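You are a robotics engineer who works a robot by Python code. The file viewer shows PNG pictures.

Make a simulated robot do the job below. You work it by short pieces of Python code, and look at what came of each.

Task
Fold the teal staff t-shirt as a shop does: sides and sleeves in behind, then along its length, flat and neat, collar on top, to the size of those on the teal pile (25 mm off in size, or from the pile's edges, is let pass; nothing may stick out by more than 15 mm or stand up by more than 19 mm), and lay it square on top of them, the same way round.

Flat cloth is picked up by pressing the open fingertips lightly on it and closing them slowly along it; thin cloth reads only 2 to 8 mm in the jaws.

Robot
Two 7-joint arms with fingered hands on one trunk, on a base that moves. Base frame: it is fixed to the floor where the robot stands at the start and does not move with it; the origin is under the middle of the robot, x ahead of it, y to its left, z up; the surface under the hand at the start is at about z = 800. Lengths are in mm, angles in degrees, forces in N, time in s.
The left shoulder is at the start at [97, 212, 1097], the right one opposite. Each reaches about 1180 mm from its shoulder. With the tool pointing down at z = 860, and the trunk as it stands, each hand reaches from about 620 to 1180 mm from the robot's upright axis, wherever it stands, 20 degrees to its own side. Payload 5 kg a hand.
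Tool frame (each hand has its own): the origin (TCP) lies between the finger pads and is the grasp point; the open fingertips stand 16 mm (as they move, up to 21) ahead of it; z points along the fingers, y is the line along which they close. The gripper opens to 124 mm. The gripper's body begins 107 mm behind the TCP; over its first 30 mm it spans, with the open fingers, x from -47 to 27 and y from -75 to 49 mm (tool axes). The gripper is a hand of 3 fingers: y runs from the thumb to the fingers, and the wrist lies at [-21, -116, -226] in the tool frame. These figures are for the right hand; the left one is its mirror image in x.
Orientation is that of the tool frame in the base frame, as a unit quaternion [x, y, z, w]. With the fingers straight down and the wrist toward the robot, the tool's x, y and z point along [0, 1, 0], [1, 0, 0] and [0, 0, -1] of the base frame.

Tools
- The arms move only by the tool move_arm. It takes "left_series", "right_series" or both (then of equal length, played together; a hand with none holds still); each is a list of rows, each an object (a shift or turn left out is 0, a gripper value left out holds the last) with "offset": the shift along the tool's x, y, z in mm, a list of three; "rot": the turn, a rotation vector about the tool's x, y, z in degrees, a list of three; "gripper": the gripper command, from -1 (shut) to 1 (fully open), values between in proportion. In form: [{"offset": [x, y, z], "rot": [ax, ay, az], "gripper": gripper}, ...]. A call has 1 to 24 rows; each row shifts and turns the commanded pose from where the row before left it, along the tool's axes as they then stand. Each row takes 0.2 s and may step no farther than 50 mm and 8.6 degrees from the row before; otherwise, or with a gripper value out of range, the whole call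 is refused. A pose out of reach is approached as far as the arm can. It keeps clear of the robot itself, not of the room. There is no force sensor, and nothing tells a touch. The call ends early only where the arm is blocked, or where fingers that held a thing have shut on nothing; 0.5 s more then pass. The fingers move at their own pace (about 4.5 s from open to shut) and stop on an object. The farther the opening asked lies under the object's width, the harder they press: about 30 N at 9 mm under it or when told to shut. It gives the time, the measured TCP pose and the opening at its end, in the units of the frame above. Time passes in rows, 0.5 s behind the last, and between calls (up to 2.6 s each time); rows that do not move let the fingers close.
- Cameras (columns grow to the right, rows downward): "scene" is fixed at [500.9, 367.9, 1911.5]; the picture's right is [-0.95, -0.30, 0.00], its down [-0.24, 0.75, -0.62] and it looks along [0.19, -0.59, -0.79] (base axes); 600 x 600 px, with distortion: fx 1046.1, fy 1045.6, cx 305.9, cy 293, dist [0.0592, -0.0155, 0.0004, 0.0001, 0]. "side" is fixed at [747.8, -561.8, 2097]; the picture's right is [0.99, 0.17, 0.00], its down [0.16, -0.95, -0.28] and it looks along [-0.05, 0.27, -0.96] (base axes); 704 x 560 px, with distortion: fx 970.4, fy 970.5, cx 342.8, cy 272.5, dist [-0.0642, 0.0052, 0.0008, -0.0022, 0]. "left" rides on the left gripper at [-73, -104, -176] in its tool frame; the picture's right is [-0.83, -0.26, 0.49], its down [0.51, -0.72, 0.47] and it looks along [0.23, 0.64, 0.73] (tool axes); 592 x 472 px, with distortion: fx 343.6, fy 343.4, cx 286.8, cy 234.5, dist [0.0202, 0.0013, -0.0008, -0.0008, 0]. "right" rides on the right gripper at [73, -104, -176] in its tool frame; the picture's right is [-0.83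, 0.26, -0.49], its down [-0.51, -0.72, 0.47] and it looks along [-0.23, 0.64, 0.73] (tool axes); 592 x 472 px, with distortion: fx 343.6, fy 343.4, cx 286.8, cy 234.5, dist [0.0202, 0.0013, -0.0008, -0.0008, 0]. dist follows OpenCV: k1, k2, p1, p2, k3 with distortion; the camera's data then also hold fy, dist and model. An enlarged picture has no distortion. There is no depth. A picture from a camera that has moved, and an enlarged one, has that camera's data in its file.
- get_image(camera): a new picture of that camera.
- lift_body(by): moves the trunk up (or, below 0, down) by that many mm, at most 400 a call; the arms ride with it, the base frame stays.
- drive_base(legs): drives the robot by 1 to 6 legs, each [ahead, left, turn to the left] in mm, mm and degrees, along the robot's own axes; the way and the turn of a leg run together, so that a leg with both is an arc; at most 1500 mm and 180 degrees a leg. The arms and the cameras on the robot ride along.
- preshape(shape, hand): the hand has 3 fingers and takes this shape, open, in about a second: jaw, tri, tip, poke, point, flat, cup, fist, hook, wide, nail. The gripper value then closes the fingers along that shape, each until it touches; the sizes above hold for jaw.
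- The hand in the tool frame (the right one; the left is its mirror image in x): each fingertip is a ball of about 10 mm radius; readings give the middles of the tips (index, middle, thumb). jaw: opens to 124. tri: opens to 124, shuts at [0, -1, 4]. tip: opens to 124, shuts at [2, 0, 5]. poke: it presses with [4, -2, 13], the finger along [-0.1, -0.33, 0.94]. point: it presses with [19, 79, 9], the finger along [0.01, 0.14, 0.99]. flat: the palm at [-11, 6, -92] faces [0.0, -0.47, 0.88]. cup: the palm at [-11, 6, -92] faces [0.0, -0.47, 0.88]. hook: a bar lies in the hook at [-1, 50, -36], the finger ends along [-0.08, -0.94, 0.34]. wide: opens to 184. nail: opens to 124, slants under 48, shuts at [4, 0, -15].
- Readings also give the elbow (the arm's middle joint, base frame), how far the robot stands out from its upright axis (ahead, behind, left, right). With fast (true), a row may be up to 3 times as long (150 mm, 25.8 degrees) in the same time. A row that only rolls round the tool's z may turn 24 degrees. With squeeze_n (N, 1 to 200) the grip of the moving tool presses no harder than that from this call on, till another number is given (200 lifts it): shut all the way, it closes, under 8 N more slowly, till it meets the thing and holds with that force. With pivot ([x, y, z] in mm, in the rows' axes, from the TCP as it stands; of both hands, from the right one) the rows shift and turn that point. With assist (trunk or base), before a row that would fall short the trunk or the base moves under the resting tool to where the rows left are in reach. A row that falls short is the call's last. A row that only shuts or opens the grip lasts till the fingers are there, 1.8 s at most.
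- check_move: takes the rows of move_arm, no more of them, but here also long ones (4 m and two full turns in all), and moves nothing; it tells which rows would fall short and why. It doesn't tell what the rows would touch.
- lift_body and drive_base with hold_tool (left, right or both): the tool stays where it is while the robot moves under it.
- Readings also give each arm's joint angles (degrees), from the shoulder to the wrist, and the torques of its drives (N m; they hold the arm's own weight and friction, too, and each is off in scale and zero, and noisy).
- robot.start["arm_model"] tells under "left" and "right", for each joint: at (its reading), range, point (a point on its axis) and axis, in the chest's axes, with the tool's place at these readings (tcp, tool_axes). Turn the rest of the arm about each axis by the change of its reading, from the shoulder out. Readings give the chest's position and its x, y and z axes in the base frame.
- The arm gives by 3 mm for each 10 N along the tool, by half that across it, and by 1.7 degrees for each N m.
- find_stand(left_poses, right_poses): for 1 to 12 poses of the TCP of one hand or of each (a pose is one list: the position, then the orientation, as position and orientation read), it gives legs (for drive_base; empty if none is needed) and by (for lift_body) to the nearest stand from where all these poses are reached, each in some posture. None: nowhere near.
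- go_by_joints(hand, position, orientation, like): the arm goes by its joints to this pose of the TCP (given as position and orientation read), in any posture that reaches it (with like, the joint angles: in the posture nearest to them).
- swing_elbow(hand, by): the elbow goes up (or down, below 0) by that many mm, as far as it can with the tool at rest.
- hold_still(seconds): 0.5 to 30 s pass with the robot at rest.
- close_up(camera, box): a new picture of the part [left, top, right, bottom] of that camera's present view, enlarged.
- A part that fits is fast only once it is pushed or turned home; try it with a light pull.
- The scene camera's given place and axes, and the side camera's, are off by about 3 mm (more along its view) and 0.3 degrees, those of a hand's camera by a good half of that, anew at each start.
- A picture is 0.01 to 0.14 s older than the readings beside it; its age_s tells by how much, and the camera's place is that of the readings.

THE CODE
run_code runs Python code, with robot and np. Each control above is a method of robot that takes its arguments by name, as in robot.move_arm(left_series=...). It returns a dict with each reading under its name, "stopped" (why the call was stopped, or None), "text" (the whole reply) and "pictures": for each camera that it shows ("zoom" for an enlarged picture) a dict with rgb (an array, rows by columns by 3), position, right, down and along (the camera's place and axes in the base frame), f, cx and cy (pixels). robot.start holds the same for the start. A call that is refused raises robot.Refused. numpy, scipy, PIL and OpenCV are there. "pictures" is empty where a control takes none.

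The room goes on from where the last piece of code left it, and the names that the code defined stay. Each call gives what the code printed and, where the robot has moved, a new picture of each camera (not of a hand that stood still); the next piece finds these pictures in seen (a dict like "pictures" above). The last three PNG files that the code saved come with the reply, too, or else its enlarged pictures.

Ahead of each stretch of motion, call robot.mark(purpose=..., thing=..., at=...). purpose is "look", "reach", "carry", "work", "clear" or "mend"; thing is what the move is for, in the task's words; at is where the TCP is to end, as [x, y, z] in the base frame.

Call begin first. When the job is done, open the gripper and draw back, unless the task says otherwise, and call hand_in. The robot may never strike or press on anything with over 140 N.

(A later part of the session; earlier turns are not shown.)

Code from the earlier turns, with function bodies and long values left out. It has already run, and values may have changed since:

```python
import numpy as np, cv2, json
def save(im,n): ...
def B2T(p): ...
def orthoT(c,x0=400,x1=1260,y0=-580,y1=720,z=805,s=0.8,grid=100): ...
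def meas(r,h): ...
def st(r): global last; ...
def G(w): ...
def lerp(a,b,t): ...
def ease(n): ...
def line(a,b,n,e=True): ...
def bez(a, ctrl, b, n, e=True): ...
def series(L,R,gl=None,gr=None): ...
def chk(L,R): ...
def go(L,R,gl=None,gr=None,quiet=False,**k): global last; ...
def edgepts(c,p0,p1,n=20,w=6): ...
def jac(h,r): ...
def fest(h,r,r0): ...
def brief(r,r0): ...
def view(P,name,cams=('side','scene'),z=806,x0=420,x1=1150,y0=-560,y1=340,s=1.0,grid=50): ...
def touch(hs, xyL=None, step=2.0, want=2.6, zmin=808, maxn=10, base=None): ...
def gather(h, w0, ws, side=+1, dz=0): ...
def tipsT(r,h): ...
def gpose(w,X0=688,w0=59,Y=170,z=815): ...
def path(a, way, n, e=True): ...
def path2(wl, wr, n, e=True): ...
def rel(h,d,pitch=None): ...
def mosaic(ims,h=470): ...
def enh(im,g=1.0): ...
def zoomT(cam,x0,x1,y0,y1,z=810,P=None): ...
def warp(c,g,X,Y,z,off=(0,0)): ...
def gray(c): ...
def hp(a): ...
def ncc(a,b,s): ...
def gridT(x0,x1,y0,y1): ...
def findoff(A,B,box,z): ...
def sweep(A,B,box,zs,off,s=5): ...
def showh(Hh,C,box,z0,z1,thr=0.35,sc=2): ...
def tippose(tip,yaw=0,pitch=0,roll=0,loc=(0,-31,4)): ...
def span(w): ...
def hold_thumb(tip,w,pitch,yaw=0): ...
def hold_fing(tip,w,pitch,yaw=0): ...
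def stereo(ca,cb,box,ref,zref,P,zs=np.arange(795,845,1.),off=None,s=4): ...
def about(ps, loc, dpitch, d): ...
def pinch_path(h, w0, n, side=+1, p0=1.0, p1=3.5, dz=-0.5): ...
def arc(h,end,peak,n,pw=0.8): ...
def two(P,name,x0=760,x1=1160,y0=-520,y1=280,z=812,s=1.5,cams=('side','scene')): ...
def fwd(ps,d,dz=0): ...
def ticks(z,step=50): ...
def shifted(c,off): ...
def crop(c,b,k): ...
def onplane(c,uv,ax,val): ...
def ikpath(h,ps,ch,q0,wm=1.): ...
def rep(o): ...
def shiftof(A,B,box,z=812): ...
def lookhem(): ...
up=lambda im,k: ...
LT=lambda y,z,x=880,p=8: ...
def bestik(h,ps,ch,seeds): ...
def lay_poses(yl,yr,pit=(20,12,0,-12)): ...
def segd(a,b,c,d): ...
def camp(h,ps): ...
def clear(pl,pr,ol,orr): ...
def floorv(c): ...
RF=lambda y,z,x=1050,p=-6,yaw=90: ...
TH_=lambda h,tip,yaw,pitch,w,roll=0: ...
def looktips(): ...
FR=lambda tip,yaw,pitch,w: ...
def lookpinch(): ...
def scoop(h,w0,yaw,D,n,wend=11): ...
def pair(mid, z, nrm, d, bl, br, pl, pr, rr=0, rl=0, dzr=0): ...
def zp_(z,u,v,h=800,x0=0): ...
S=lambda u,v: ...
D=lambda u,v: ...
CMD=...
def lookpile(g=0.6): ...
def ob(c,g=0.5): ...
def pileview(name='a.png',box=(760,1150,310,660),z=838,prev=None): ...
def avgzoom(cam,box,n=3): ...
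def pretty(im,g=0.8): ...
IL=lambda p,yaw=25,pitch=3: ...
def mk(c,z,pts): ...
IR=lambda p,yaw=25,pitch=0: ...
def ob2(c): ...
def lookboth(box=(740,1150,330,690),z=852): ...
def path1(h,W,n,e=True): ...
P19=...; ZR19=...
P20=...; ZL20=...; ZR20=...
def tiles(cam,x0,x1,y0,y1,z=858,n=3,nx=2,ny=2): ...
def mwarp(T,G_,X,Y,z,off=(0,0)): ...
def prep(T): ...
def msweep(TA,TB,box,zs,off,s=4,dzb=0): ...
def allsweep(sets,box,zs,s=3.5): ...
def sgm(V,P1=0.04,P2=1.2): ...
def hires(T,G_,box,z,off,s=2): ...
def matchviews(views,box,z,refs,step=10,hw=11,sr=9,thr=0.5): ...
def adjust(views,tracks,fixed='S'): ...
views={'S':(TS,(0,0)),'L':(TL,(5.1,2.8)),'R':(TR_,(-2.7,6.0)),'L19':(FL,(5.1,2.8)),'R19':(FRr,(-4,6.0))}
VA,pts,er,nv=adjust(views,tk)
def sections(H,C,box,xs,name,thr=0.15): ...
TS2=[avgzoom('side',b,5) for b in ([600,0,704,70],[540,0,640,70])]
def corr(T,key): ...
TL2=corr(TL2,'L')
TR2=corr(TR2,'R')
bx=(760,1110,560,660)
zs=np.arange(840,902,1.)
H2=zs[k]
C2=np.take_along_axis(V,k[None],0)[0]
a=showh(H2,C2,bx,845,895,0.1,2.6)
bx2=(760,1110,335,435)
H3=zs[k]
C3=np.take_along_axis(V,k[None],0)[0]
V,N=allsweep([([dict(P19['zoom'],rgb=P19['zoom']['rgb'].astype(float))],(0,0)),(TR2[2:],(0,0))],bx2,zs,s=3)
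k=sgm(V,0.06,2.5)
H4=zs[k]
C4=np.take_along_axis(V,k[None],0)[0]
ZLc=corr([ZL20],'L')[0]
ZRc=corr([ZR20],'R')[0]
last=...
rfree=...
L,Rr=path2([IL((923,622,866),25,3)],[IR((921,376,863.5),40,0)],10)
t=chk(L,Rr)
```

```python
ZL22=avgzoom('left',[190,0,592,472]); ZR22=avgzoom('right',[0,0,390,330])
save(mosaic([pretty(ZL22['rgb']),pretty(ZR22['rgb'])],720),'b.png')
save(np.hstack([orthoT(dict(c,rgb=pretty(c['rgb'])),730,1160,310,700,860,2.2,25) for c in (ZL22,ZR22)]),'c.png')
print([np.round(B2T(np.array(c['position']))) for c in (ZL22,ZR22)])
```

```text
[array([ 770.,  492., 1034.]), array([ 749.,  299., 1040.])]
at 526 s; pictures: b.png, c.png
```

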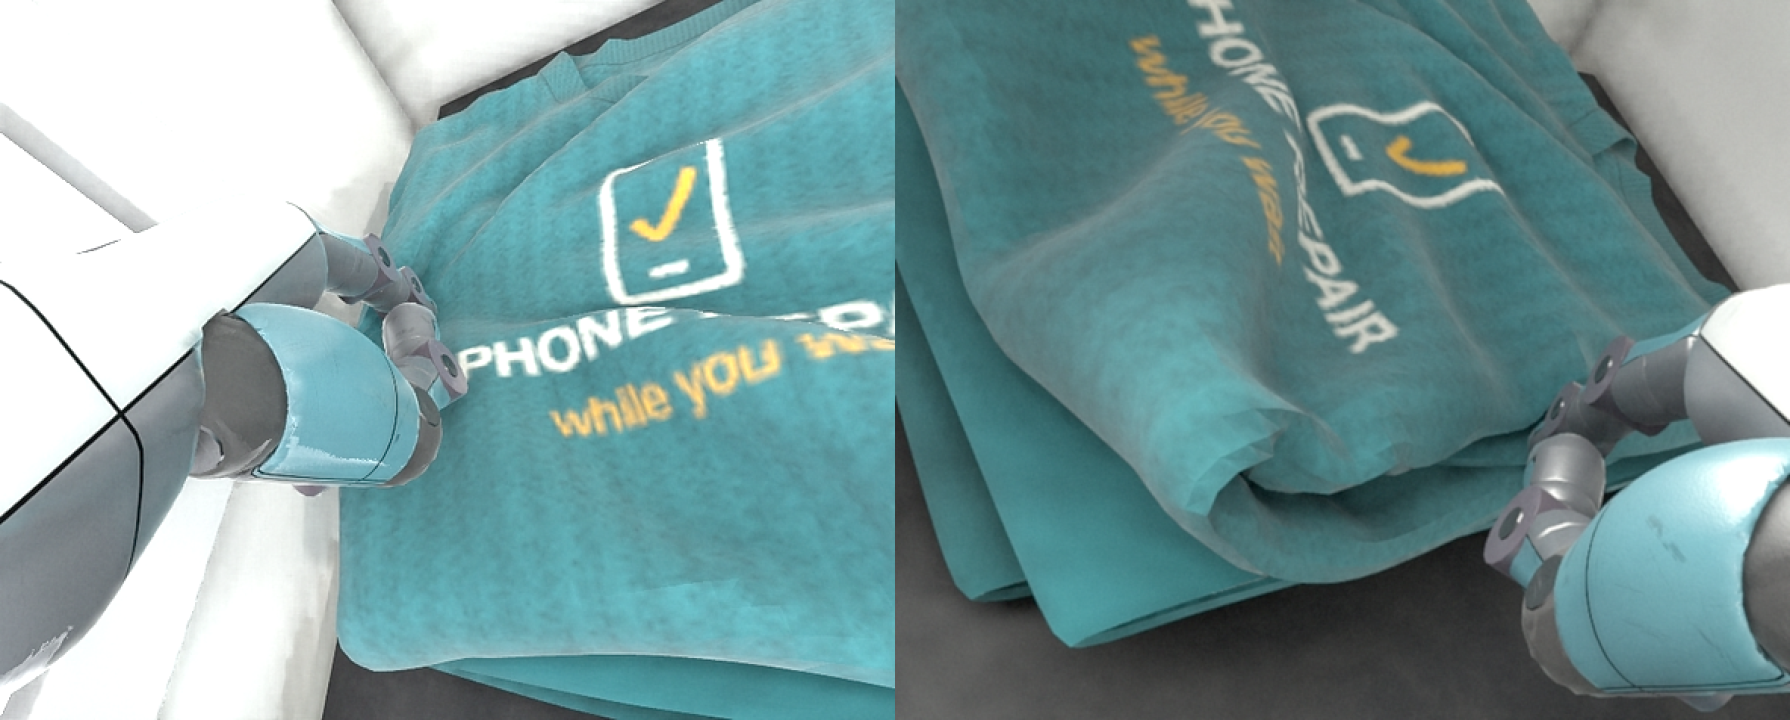

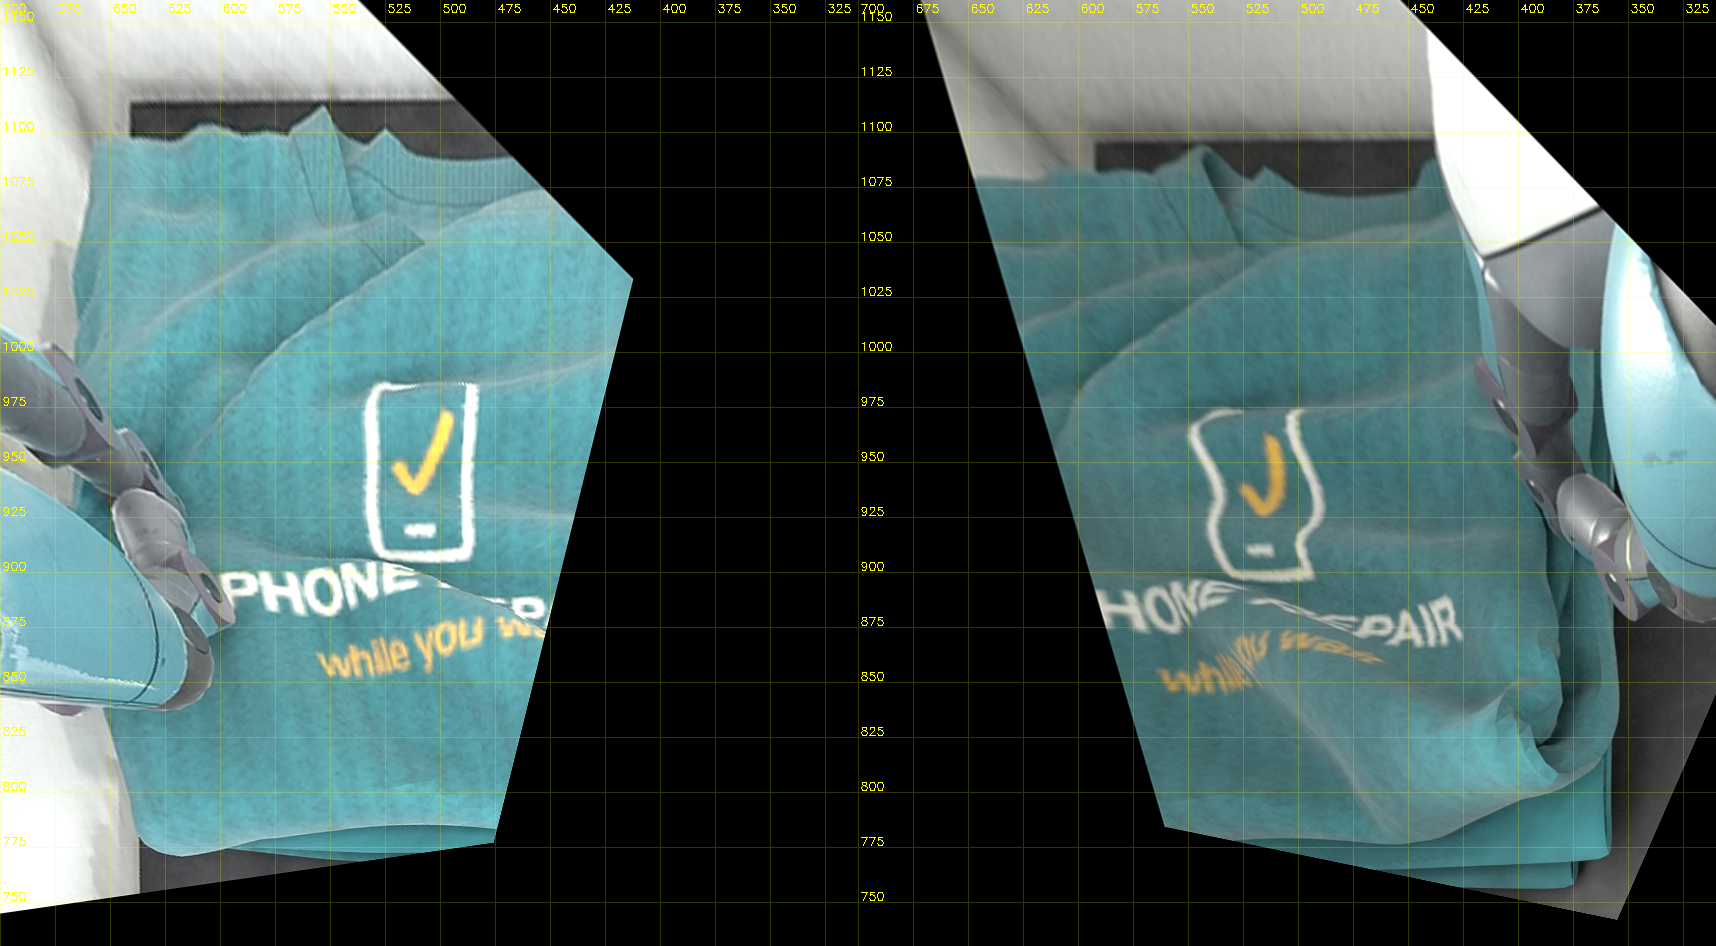

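```python
robot.mark(purpose='mend',thing='teal staff t-shirt, draw the top ply back square',at=np.round(IR((858,432,863),36,0)[0]).tolist())
L,Rr=path2([IL((922,620,864.5),25,3),IL((919,610,864.5),25,3),IL((917,603,864.5),25,3),IL((917,602,864.5),25,3)],
           [IR((919,376,905),40,0),IR((880,415,915),38,0),IR((860,432,895),36,0),IR((858,432,864),36,0)],13)
t=chk(L,Rr)
if 'every row' in t:
    r=go(L,Rr)
    print(tipsT(last,'left')[0],tipsT(last,'right')[0],[np.round(fest(h,last,rfree),1) for h in ('left','right')])
    P23=lookpile()
    save(np.hstack([orthoT(dict(c,rgb=pretty(c['rgb'])),730,1160,310,700,860,2.2,25) for c in (P23['left'],P23['right'])]),'c.png')
```

```text
every row is in reach
left fingertips at the last pose, as now bent (base frame): [[1066.0, 248.0, 865.0], [975.0, 274.0, 931.0], [1025.0, 241.0, 896.0]]
right fingertips at the last pose, as now bent (base frame): [[955.0, 108.0, 864.0], [881.0, 52.0, 933.0], [915.0, 101.0, 897.0]]
t 529.0 stopped None base [183.0, -108.0] 18.8 chest z 1106.9
  left [837.8, 585.9, 861.0] ypr [25.0, -3.1, 0.0] w 0.0 q [139.0, 67.0, -109.0, 98.0, 66.0, -52.0, 47.0]
     tips [[-19.1, 76.9, 0.1], [14.6, -8.8, -70.0], [-23.2, 36.9, -33.3]] tq [30.45, -6.29, 21.06, -5.39, -0.01, 1.45, -0.57]
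  right [807.3, 370.3, 863.2] ypr [36.0, 0.2, 0.0] w 118.9 q [126.0, 8.0, -90.0, 94.0, 55.0, -77.0, 74.0]
     tips [[19.4, 76.3, -0.2], [-14.1, -9.3, -68.8], [22.4, 36.9, -33.0]] tq [52.17, -0.22, 12.32, 1.15, -1.63, 0.36, 0.4]
  lag {'left': [0.2, -0.5, 0.3], 'right': [0.2, -0.9, -1.3]}
[915.5 601.1 865. ] [857.6 430.9 863.2] [array([-0.5,  0.4,  1.9]), array([-0. ,  1.4, -1.6])]
at 529 s; pictures: scene, right, left, side, a.png, b.png, c.png
```

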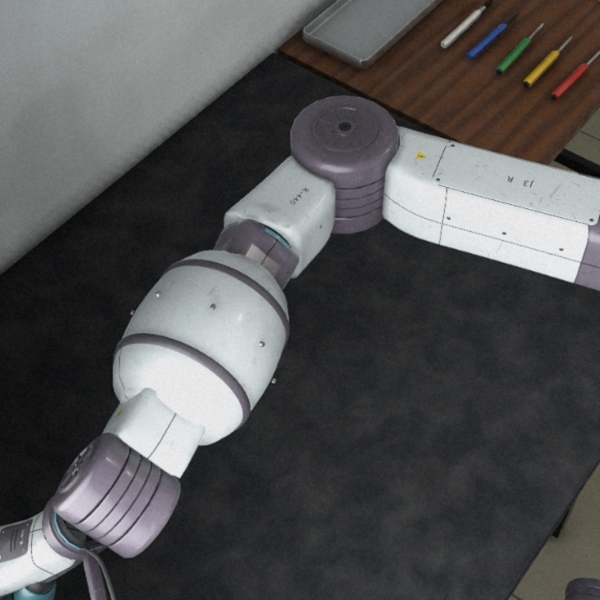

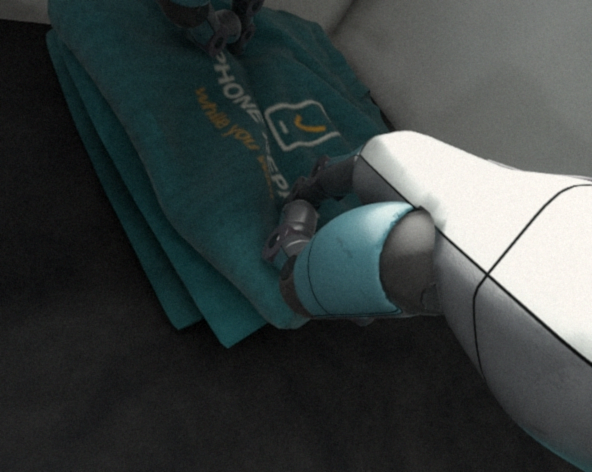

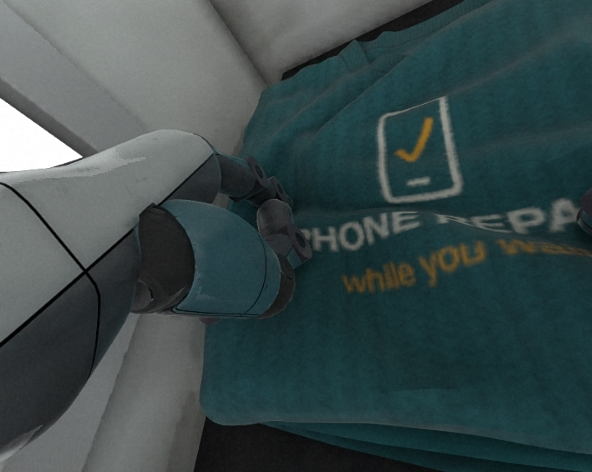

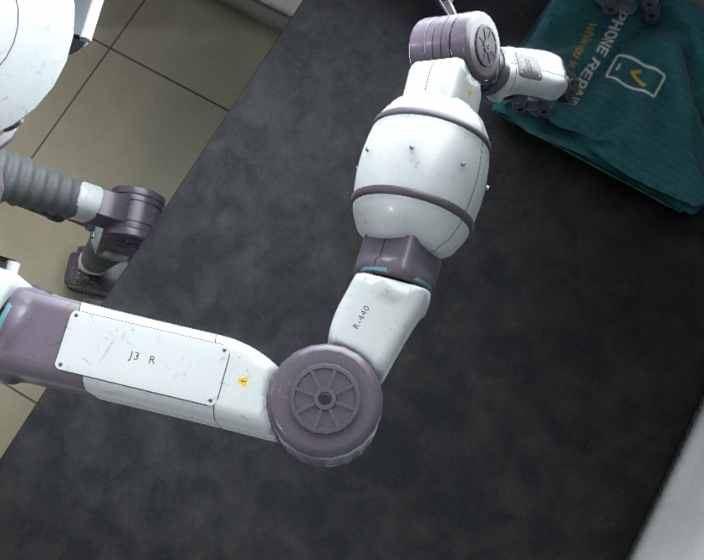

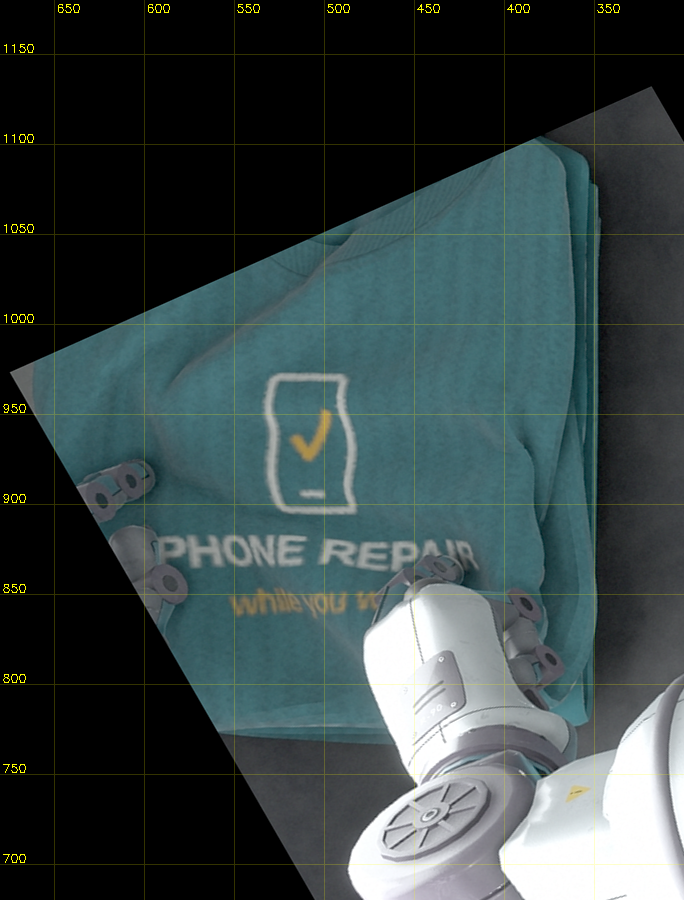

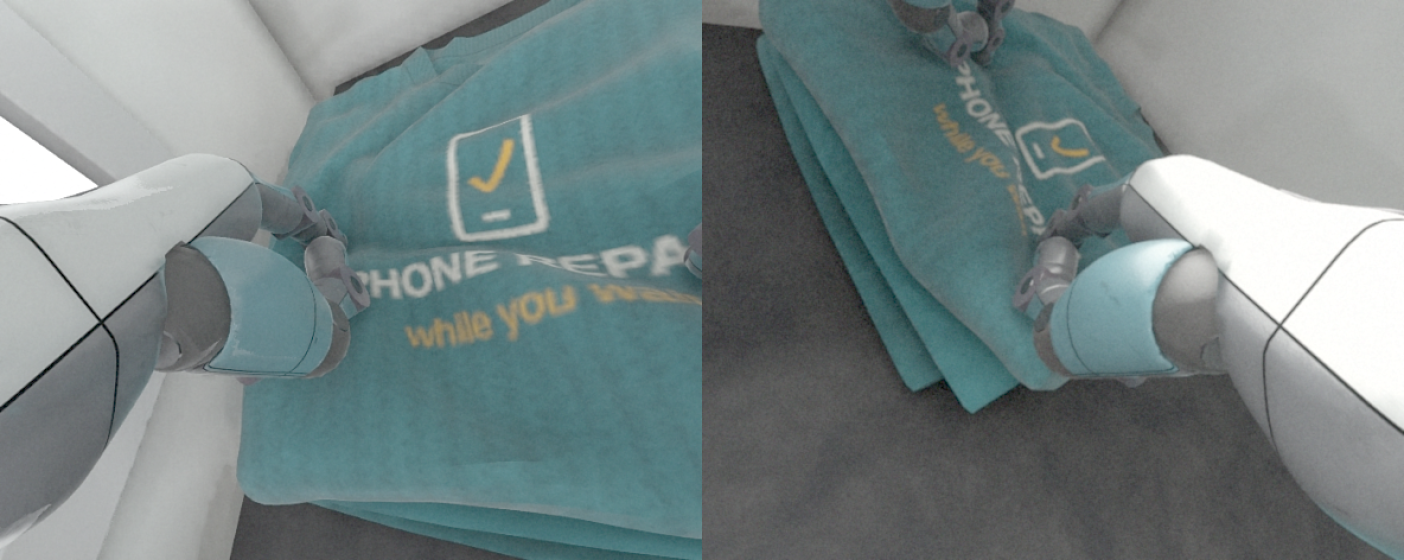

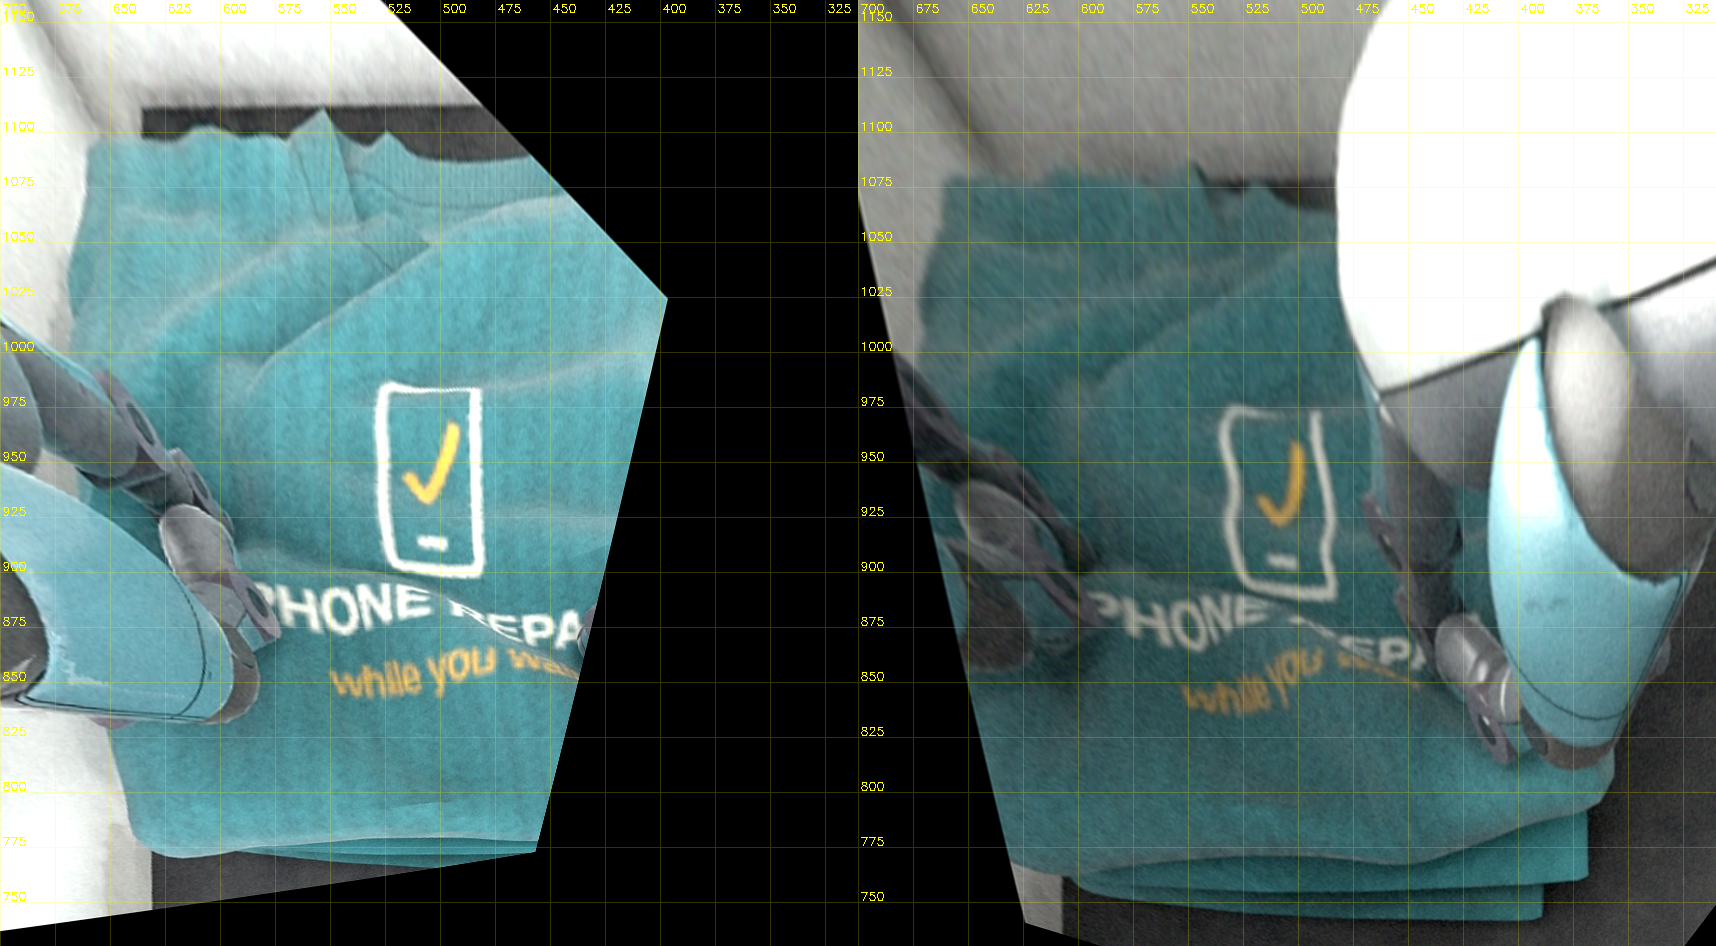

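```python
r=go([IL((917,602,880),25,3),IL((920,602,905),25,3)],[IR((858,432,861),36,0),IR((858,432,859),36,0)],quiet=True)
print(tipsT(last,'right')[0],meas(r,'right')[0][2]-CMD['right'][0][2],np.round(fest('right',last,rfree),1))
r=go(None,line(CMD['right'],IR((843,414,859),36,0),6))
print(tipsT(last,'right')[0],np.round(fest('right',last,rfree),1))
P24=lookpile()
save(np.hstack([orthoT(dict(c,rgb=pretty(c['rgb'])),730,1160,310,700,860,2.2,25) for c in (P24['left'],P24['right'])]),'c.png')
```

```text
[858.3 430.6 859.1] -0.7000000000000455 [0.  0.7 0.7]
t 531.7 stopped None base [183.0, -108.0] 18.8 chest z 1106.7
  left [840.0, 585.8, 901.1] ypr [25.0, -3.0, -0.0] w 118.9 q [142.0, 67.0, -108.0, 97.0, 69.0, -55.0, 45.0]
     tips [[-19.6, 76.8, -0.2], [14.6, -8.8, -70.0], [-23.2, 36.9, -33.3]] tq [30.72, -8.28, 20.94, -5.87, -0.19, 1.53, -0.51]
  right [793.1, 352.0, 859.0] ypr [36.0, -0.0, 0.2] w 118.9 q [126.0, 10.0, -91.0, 99.0, 54.0, -78.0, 76.0]
     tips [[18.5, 76.8, -1.1], [-14.1, -9.3, -68.8], [22.4, 36.9, -33.0]] tq [49.22, -0.83, 12.68, 1.13, -1.4, 0.15, 0.44]
  lag {'left': [-0.7, -0.6, -0.1], 'right': [1.1, -1.2, -0.5]}
[844.3 412.2 860.2] [0.2 1.3 0.7]
at 532 s; pictures: scene, right, left, side, a.png, b.png, c.png
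```

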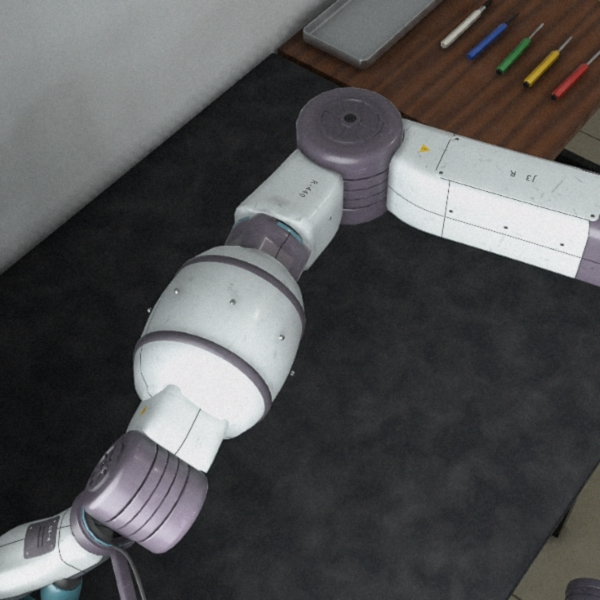

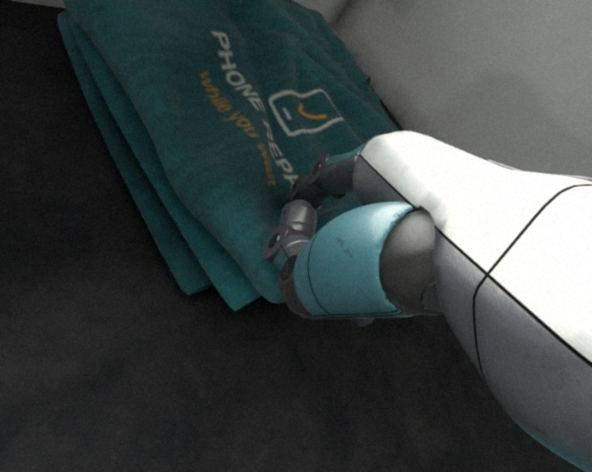

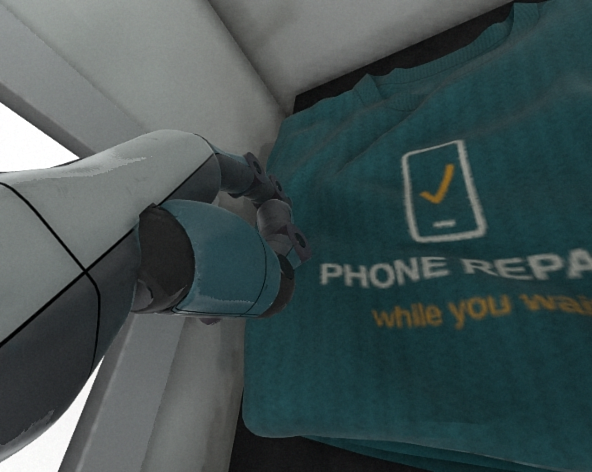

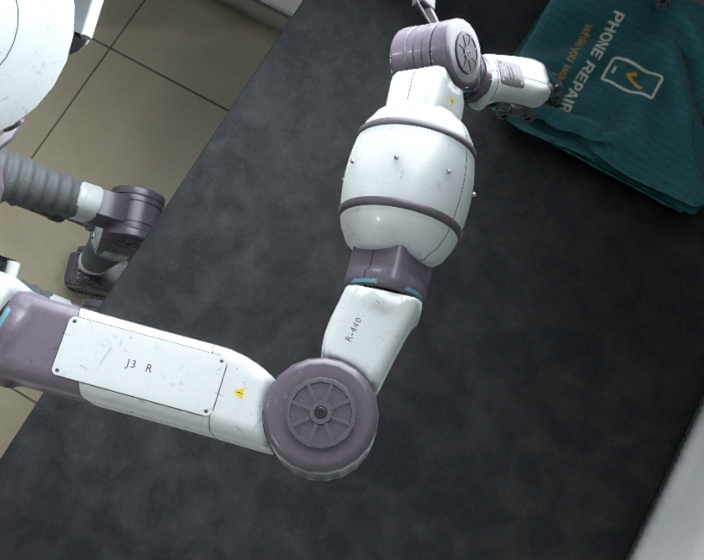

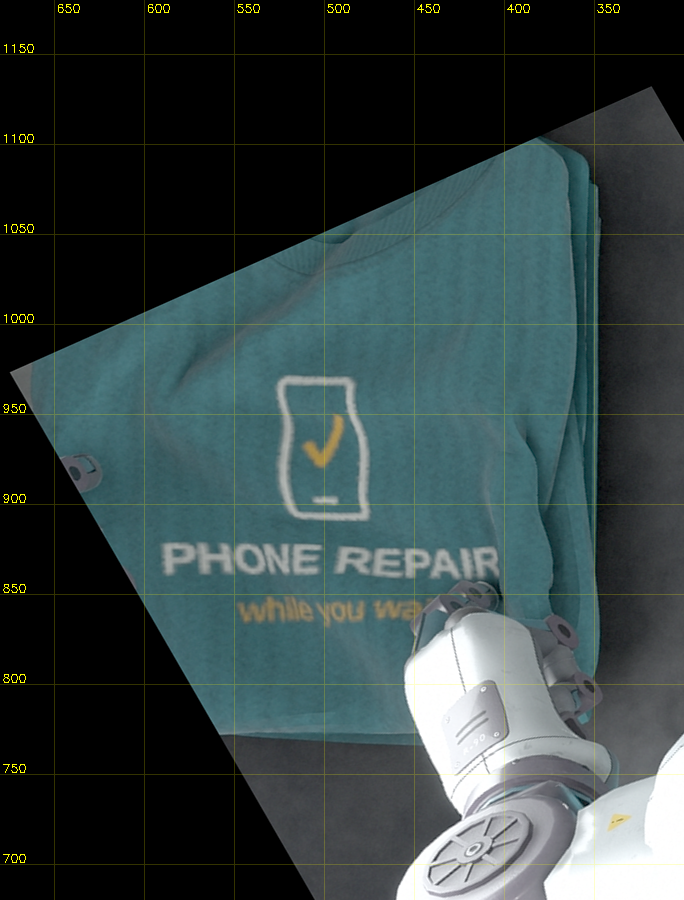

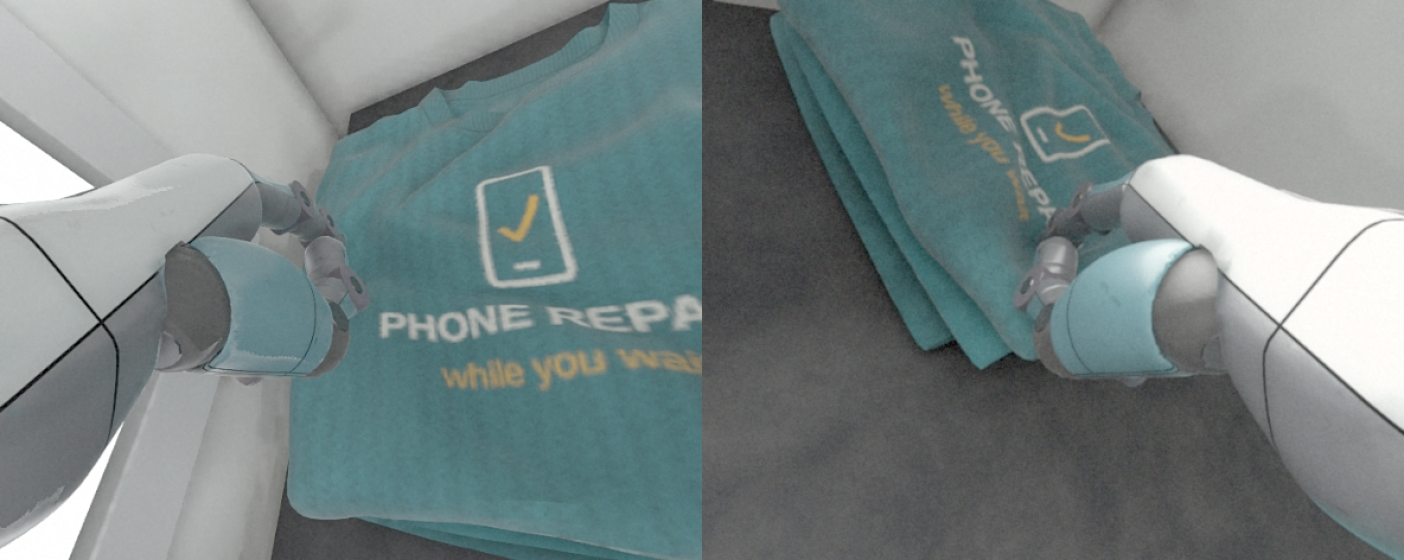

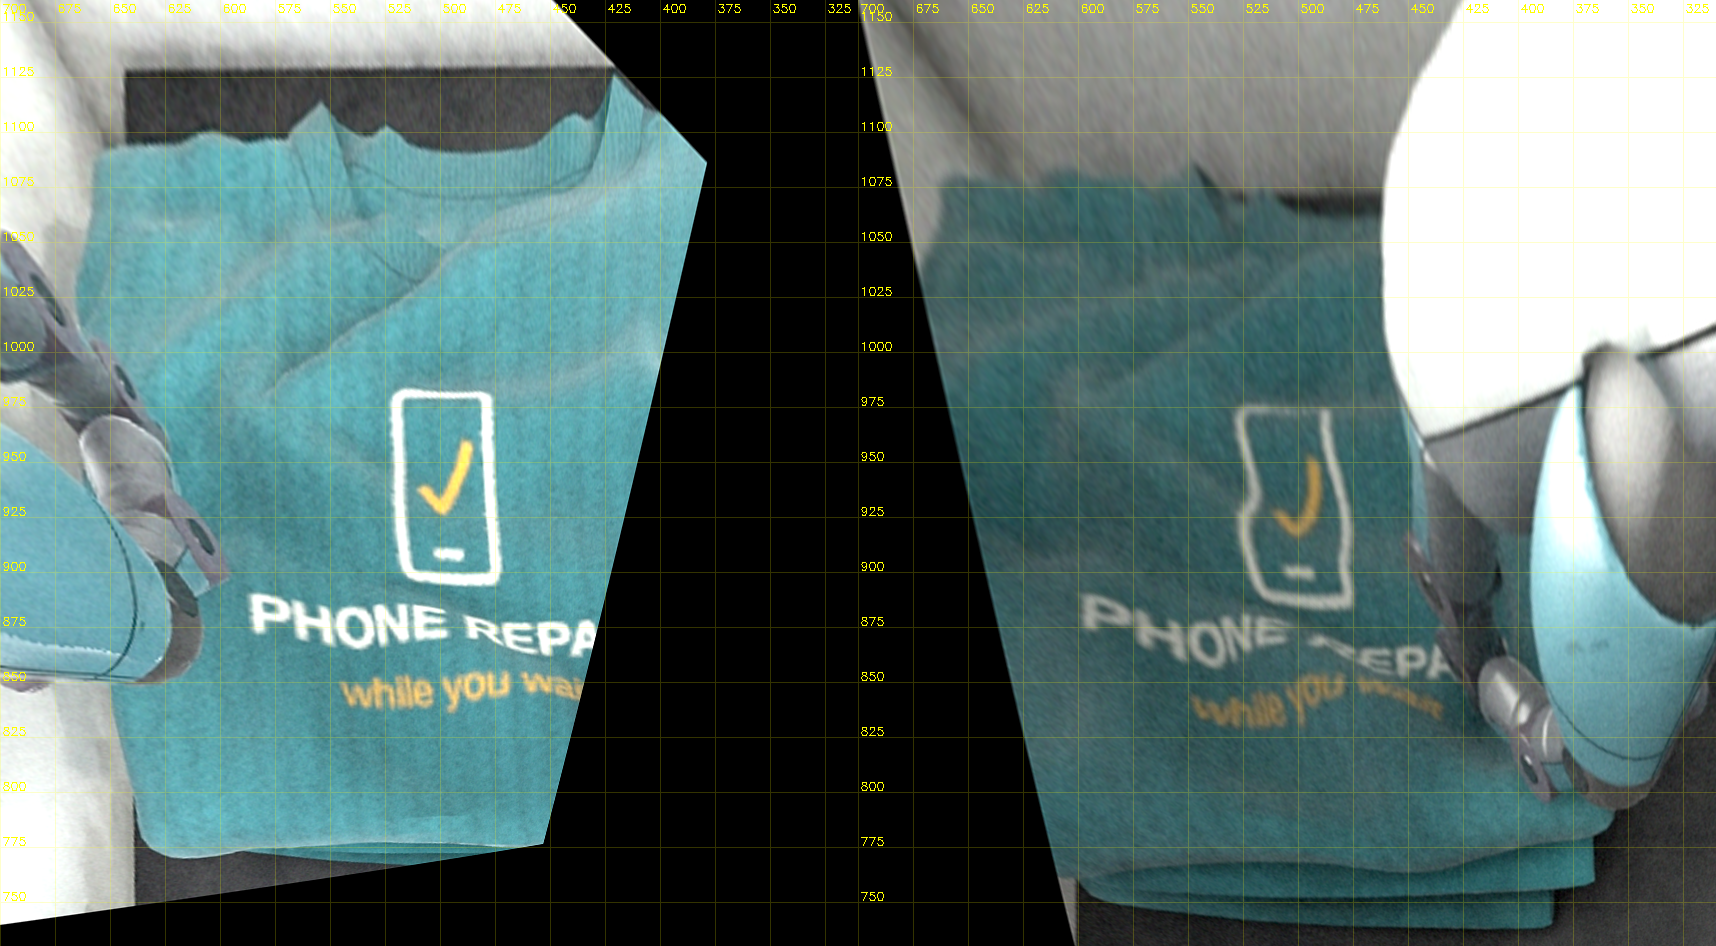

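```python
robot.mark(purpose='mend',thing='teal staff t-shirt, draw the top ply back square',at=np.round(IR((905,386,859),38,0)[0]).tolist())
Rr=path1('right',[IR((848,412,895),36,0),IR((900,408,900),38,0),IR((907,407,858.5),38,0)],9)
L=line(CMD['left'],IL((905,610,950),25,3),9)
r=go(L,Rr,quiet=True); print(tipsT(last,'right')[0],round(meas(r,'right')[0][2]-CMD['right'][0][2],1),np.round(fest('right',last,rfree),1))
r=go(None,line(CMD['right'],IR((905,386,858.5),38,0),6))
print(tipsT(last,'right')[0],np.round(fest('right',last,rfree),1))
P25=lookpile()
save(np.hstack([orthoT(dict(c,rgb=pretty(c['rgb'])),730,1160,310,700,860,2.2,25) for c in (P25['left'],P25['right'])]),'c.png')
```

```text
[909.4 406.5 859.5] -0.3 [-0.6 -0.1  0.8]
t 535.7 stopped None base [183.0, -108.0] 18.8 chest z 1106.6
  left [824.9, 593.8, 946.2] ypr [25.0, -3.0, -0.0] w 118.9 q [145.0, 68.0, -106.0, 98.0, 72.0, -59.0, 41.0]
     tips [[-19.6, 76.8, -0.2], [14.6, -8.8, -70.0], [-23.2, 36.9, -33.3]] tq [27.94, -10.52, 21.51, -5.03, -0.01, 1.47, -0.57]
  right [857.2, 322.6, 858.3] ypr [37.9, 0.0, 0.0] w 118.9 q [125.0, 15.0, -91.0, 96.0, 56.0, -73.0, 68.0]
     tips [[18.8, 78.5, -1.0], [-14.1, -9.3, -68.8], [22.4, 36.9, -33.0]] tq [50.21, -0.24, 11.58, 0.33, -1.07, 0.17, 0.3]
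  lag {'left': [-0.7, -0.6, 0.0], 'right': [1.0, -0.9, -0.7]}
[907.7 385.7 859.3] [0.2 1.7 1.1]
at 536 s; pictures: scene, right, left, side, a.png, b.png, c.png
```

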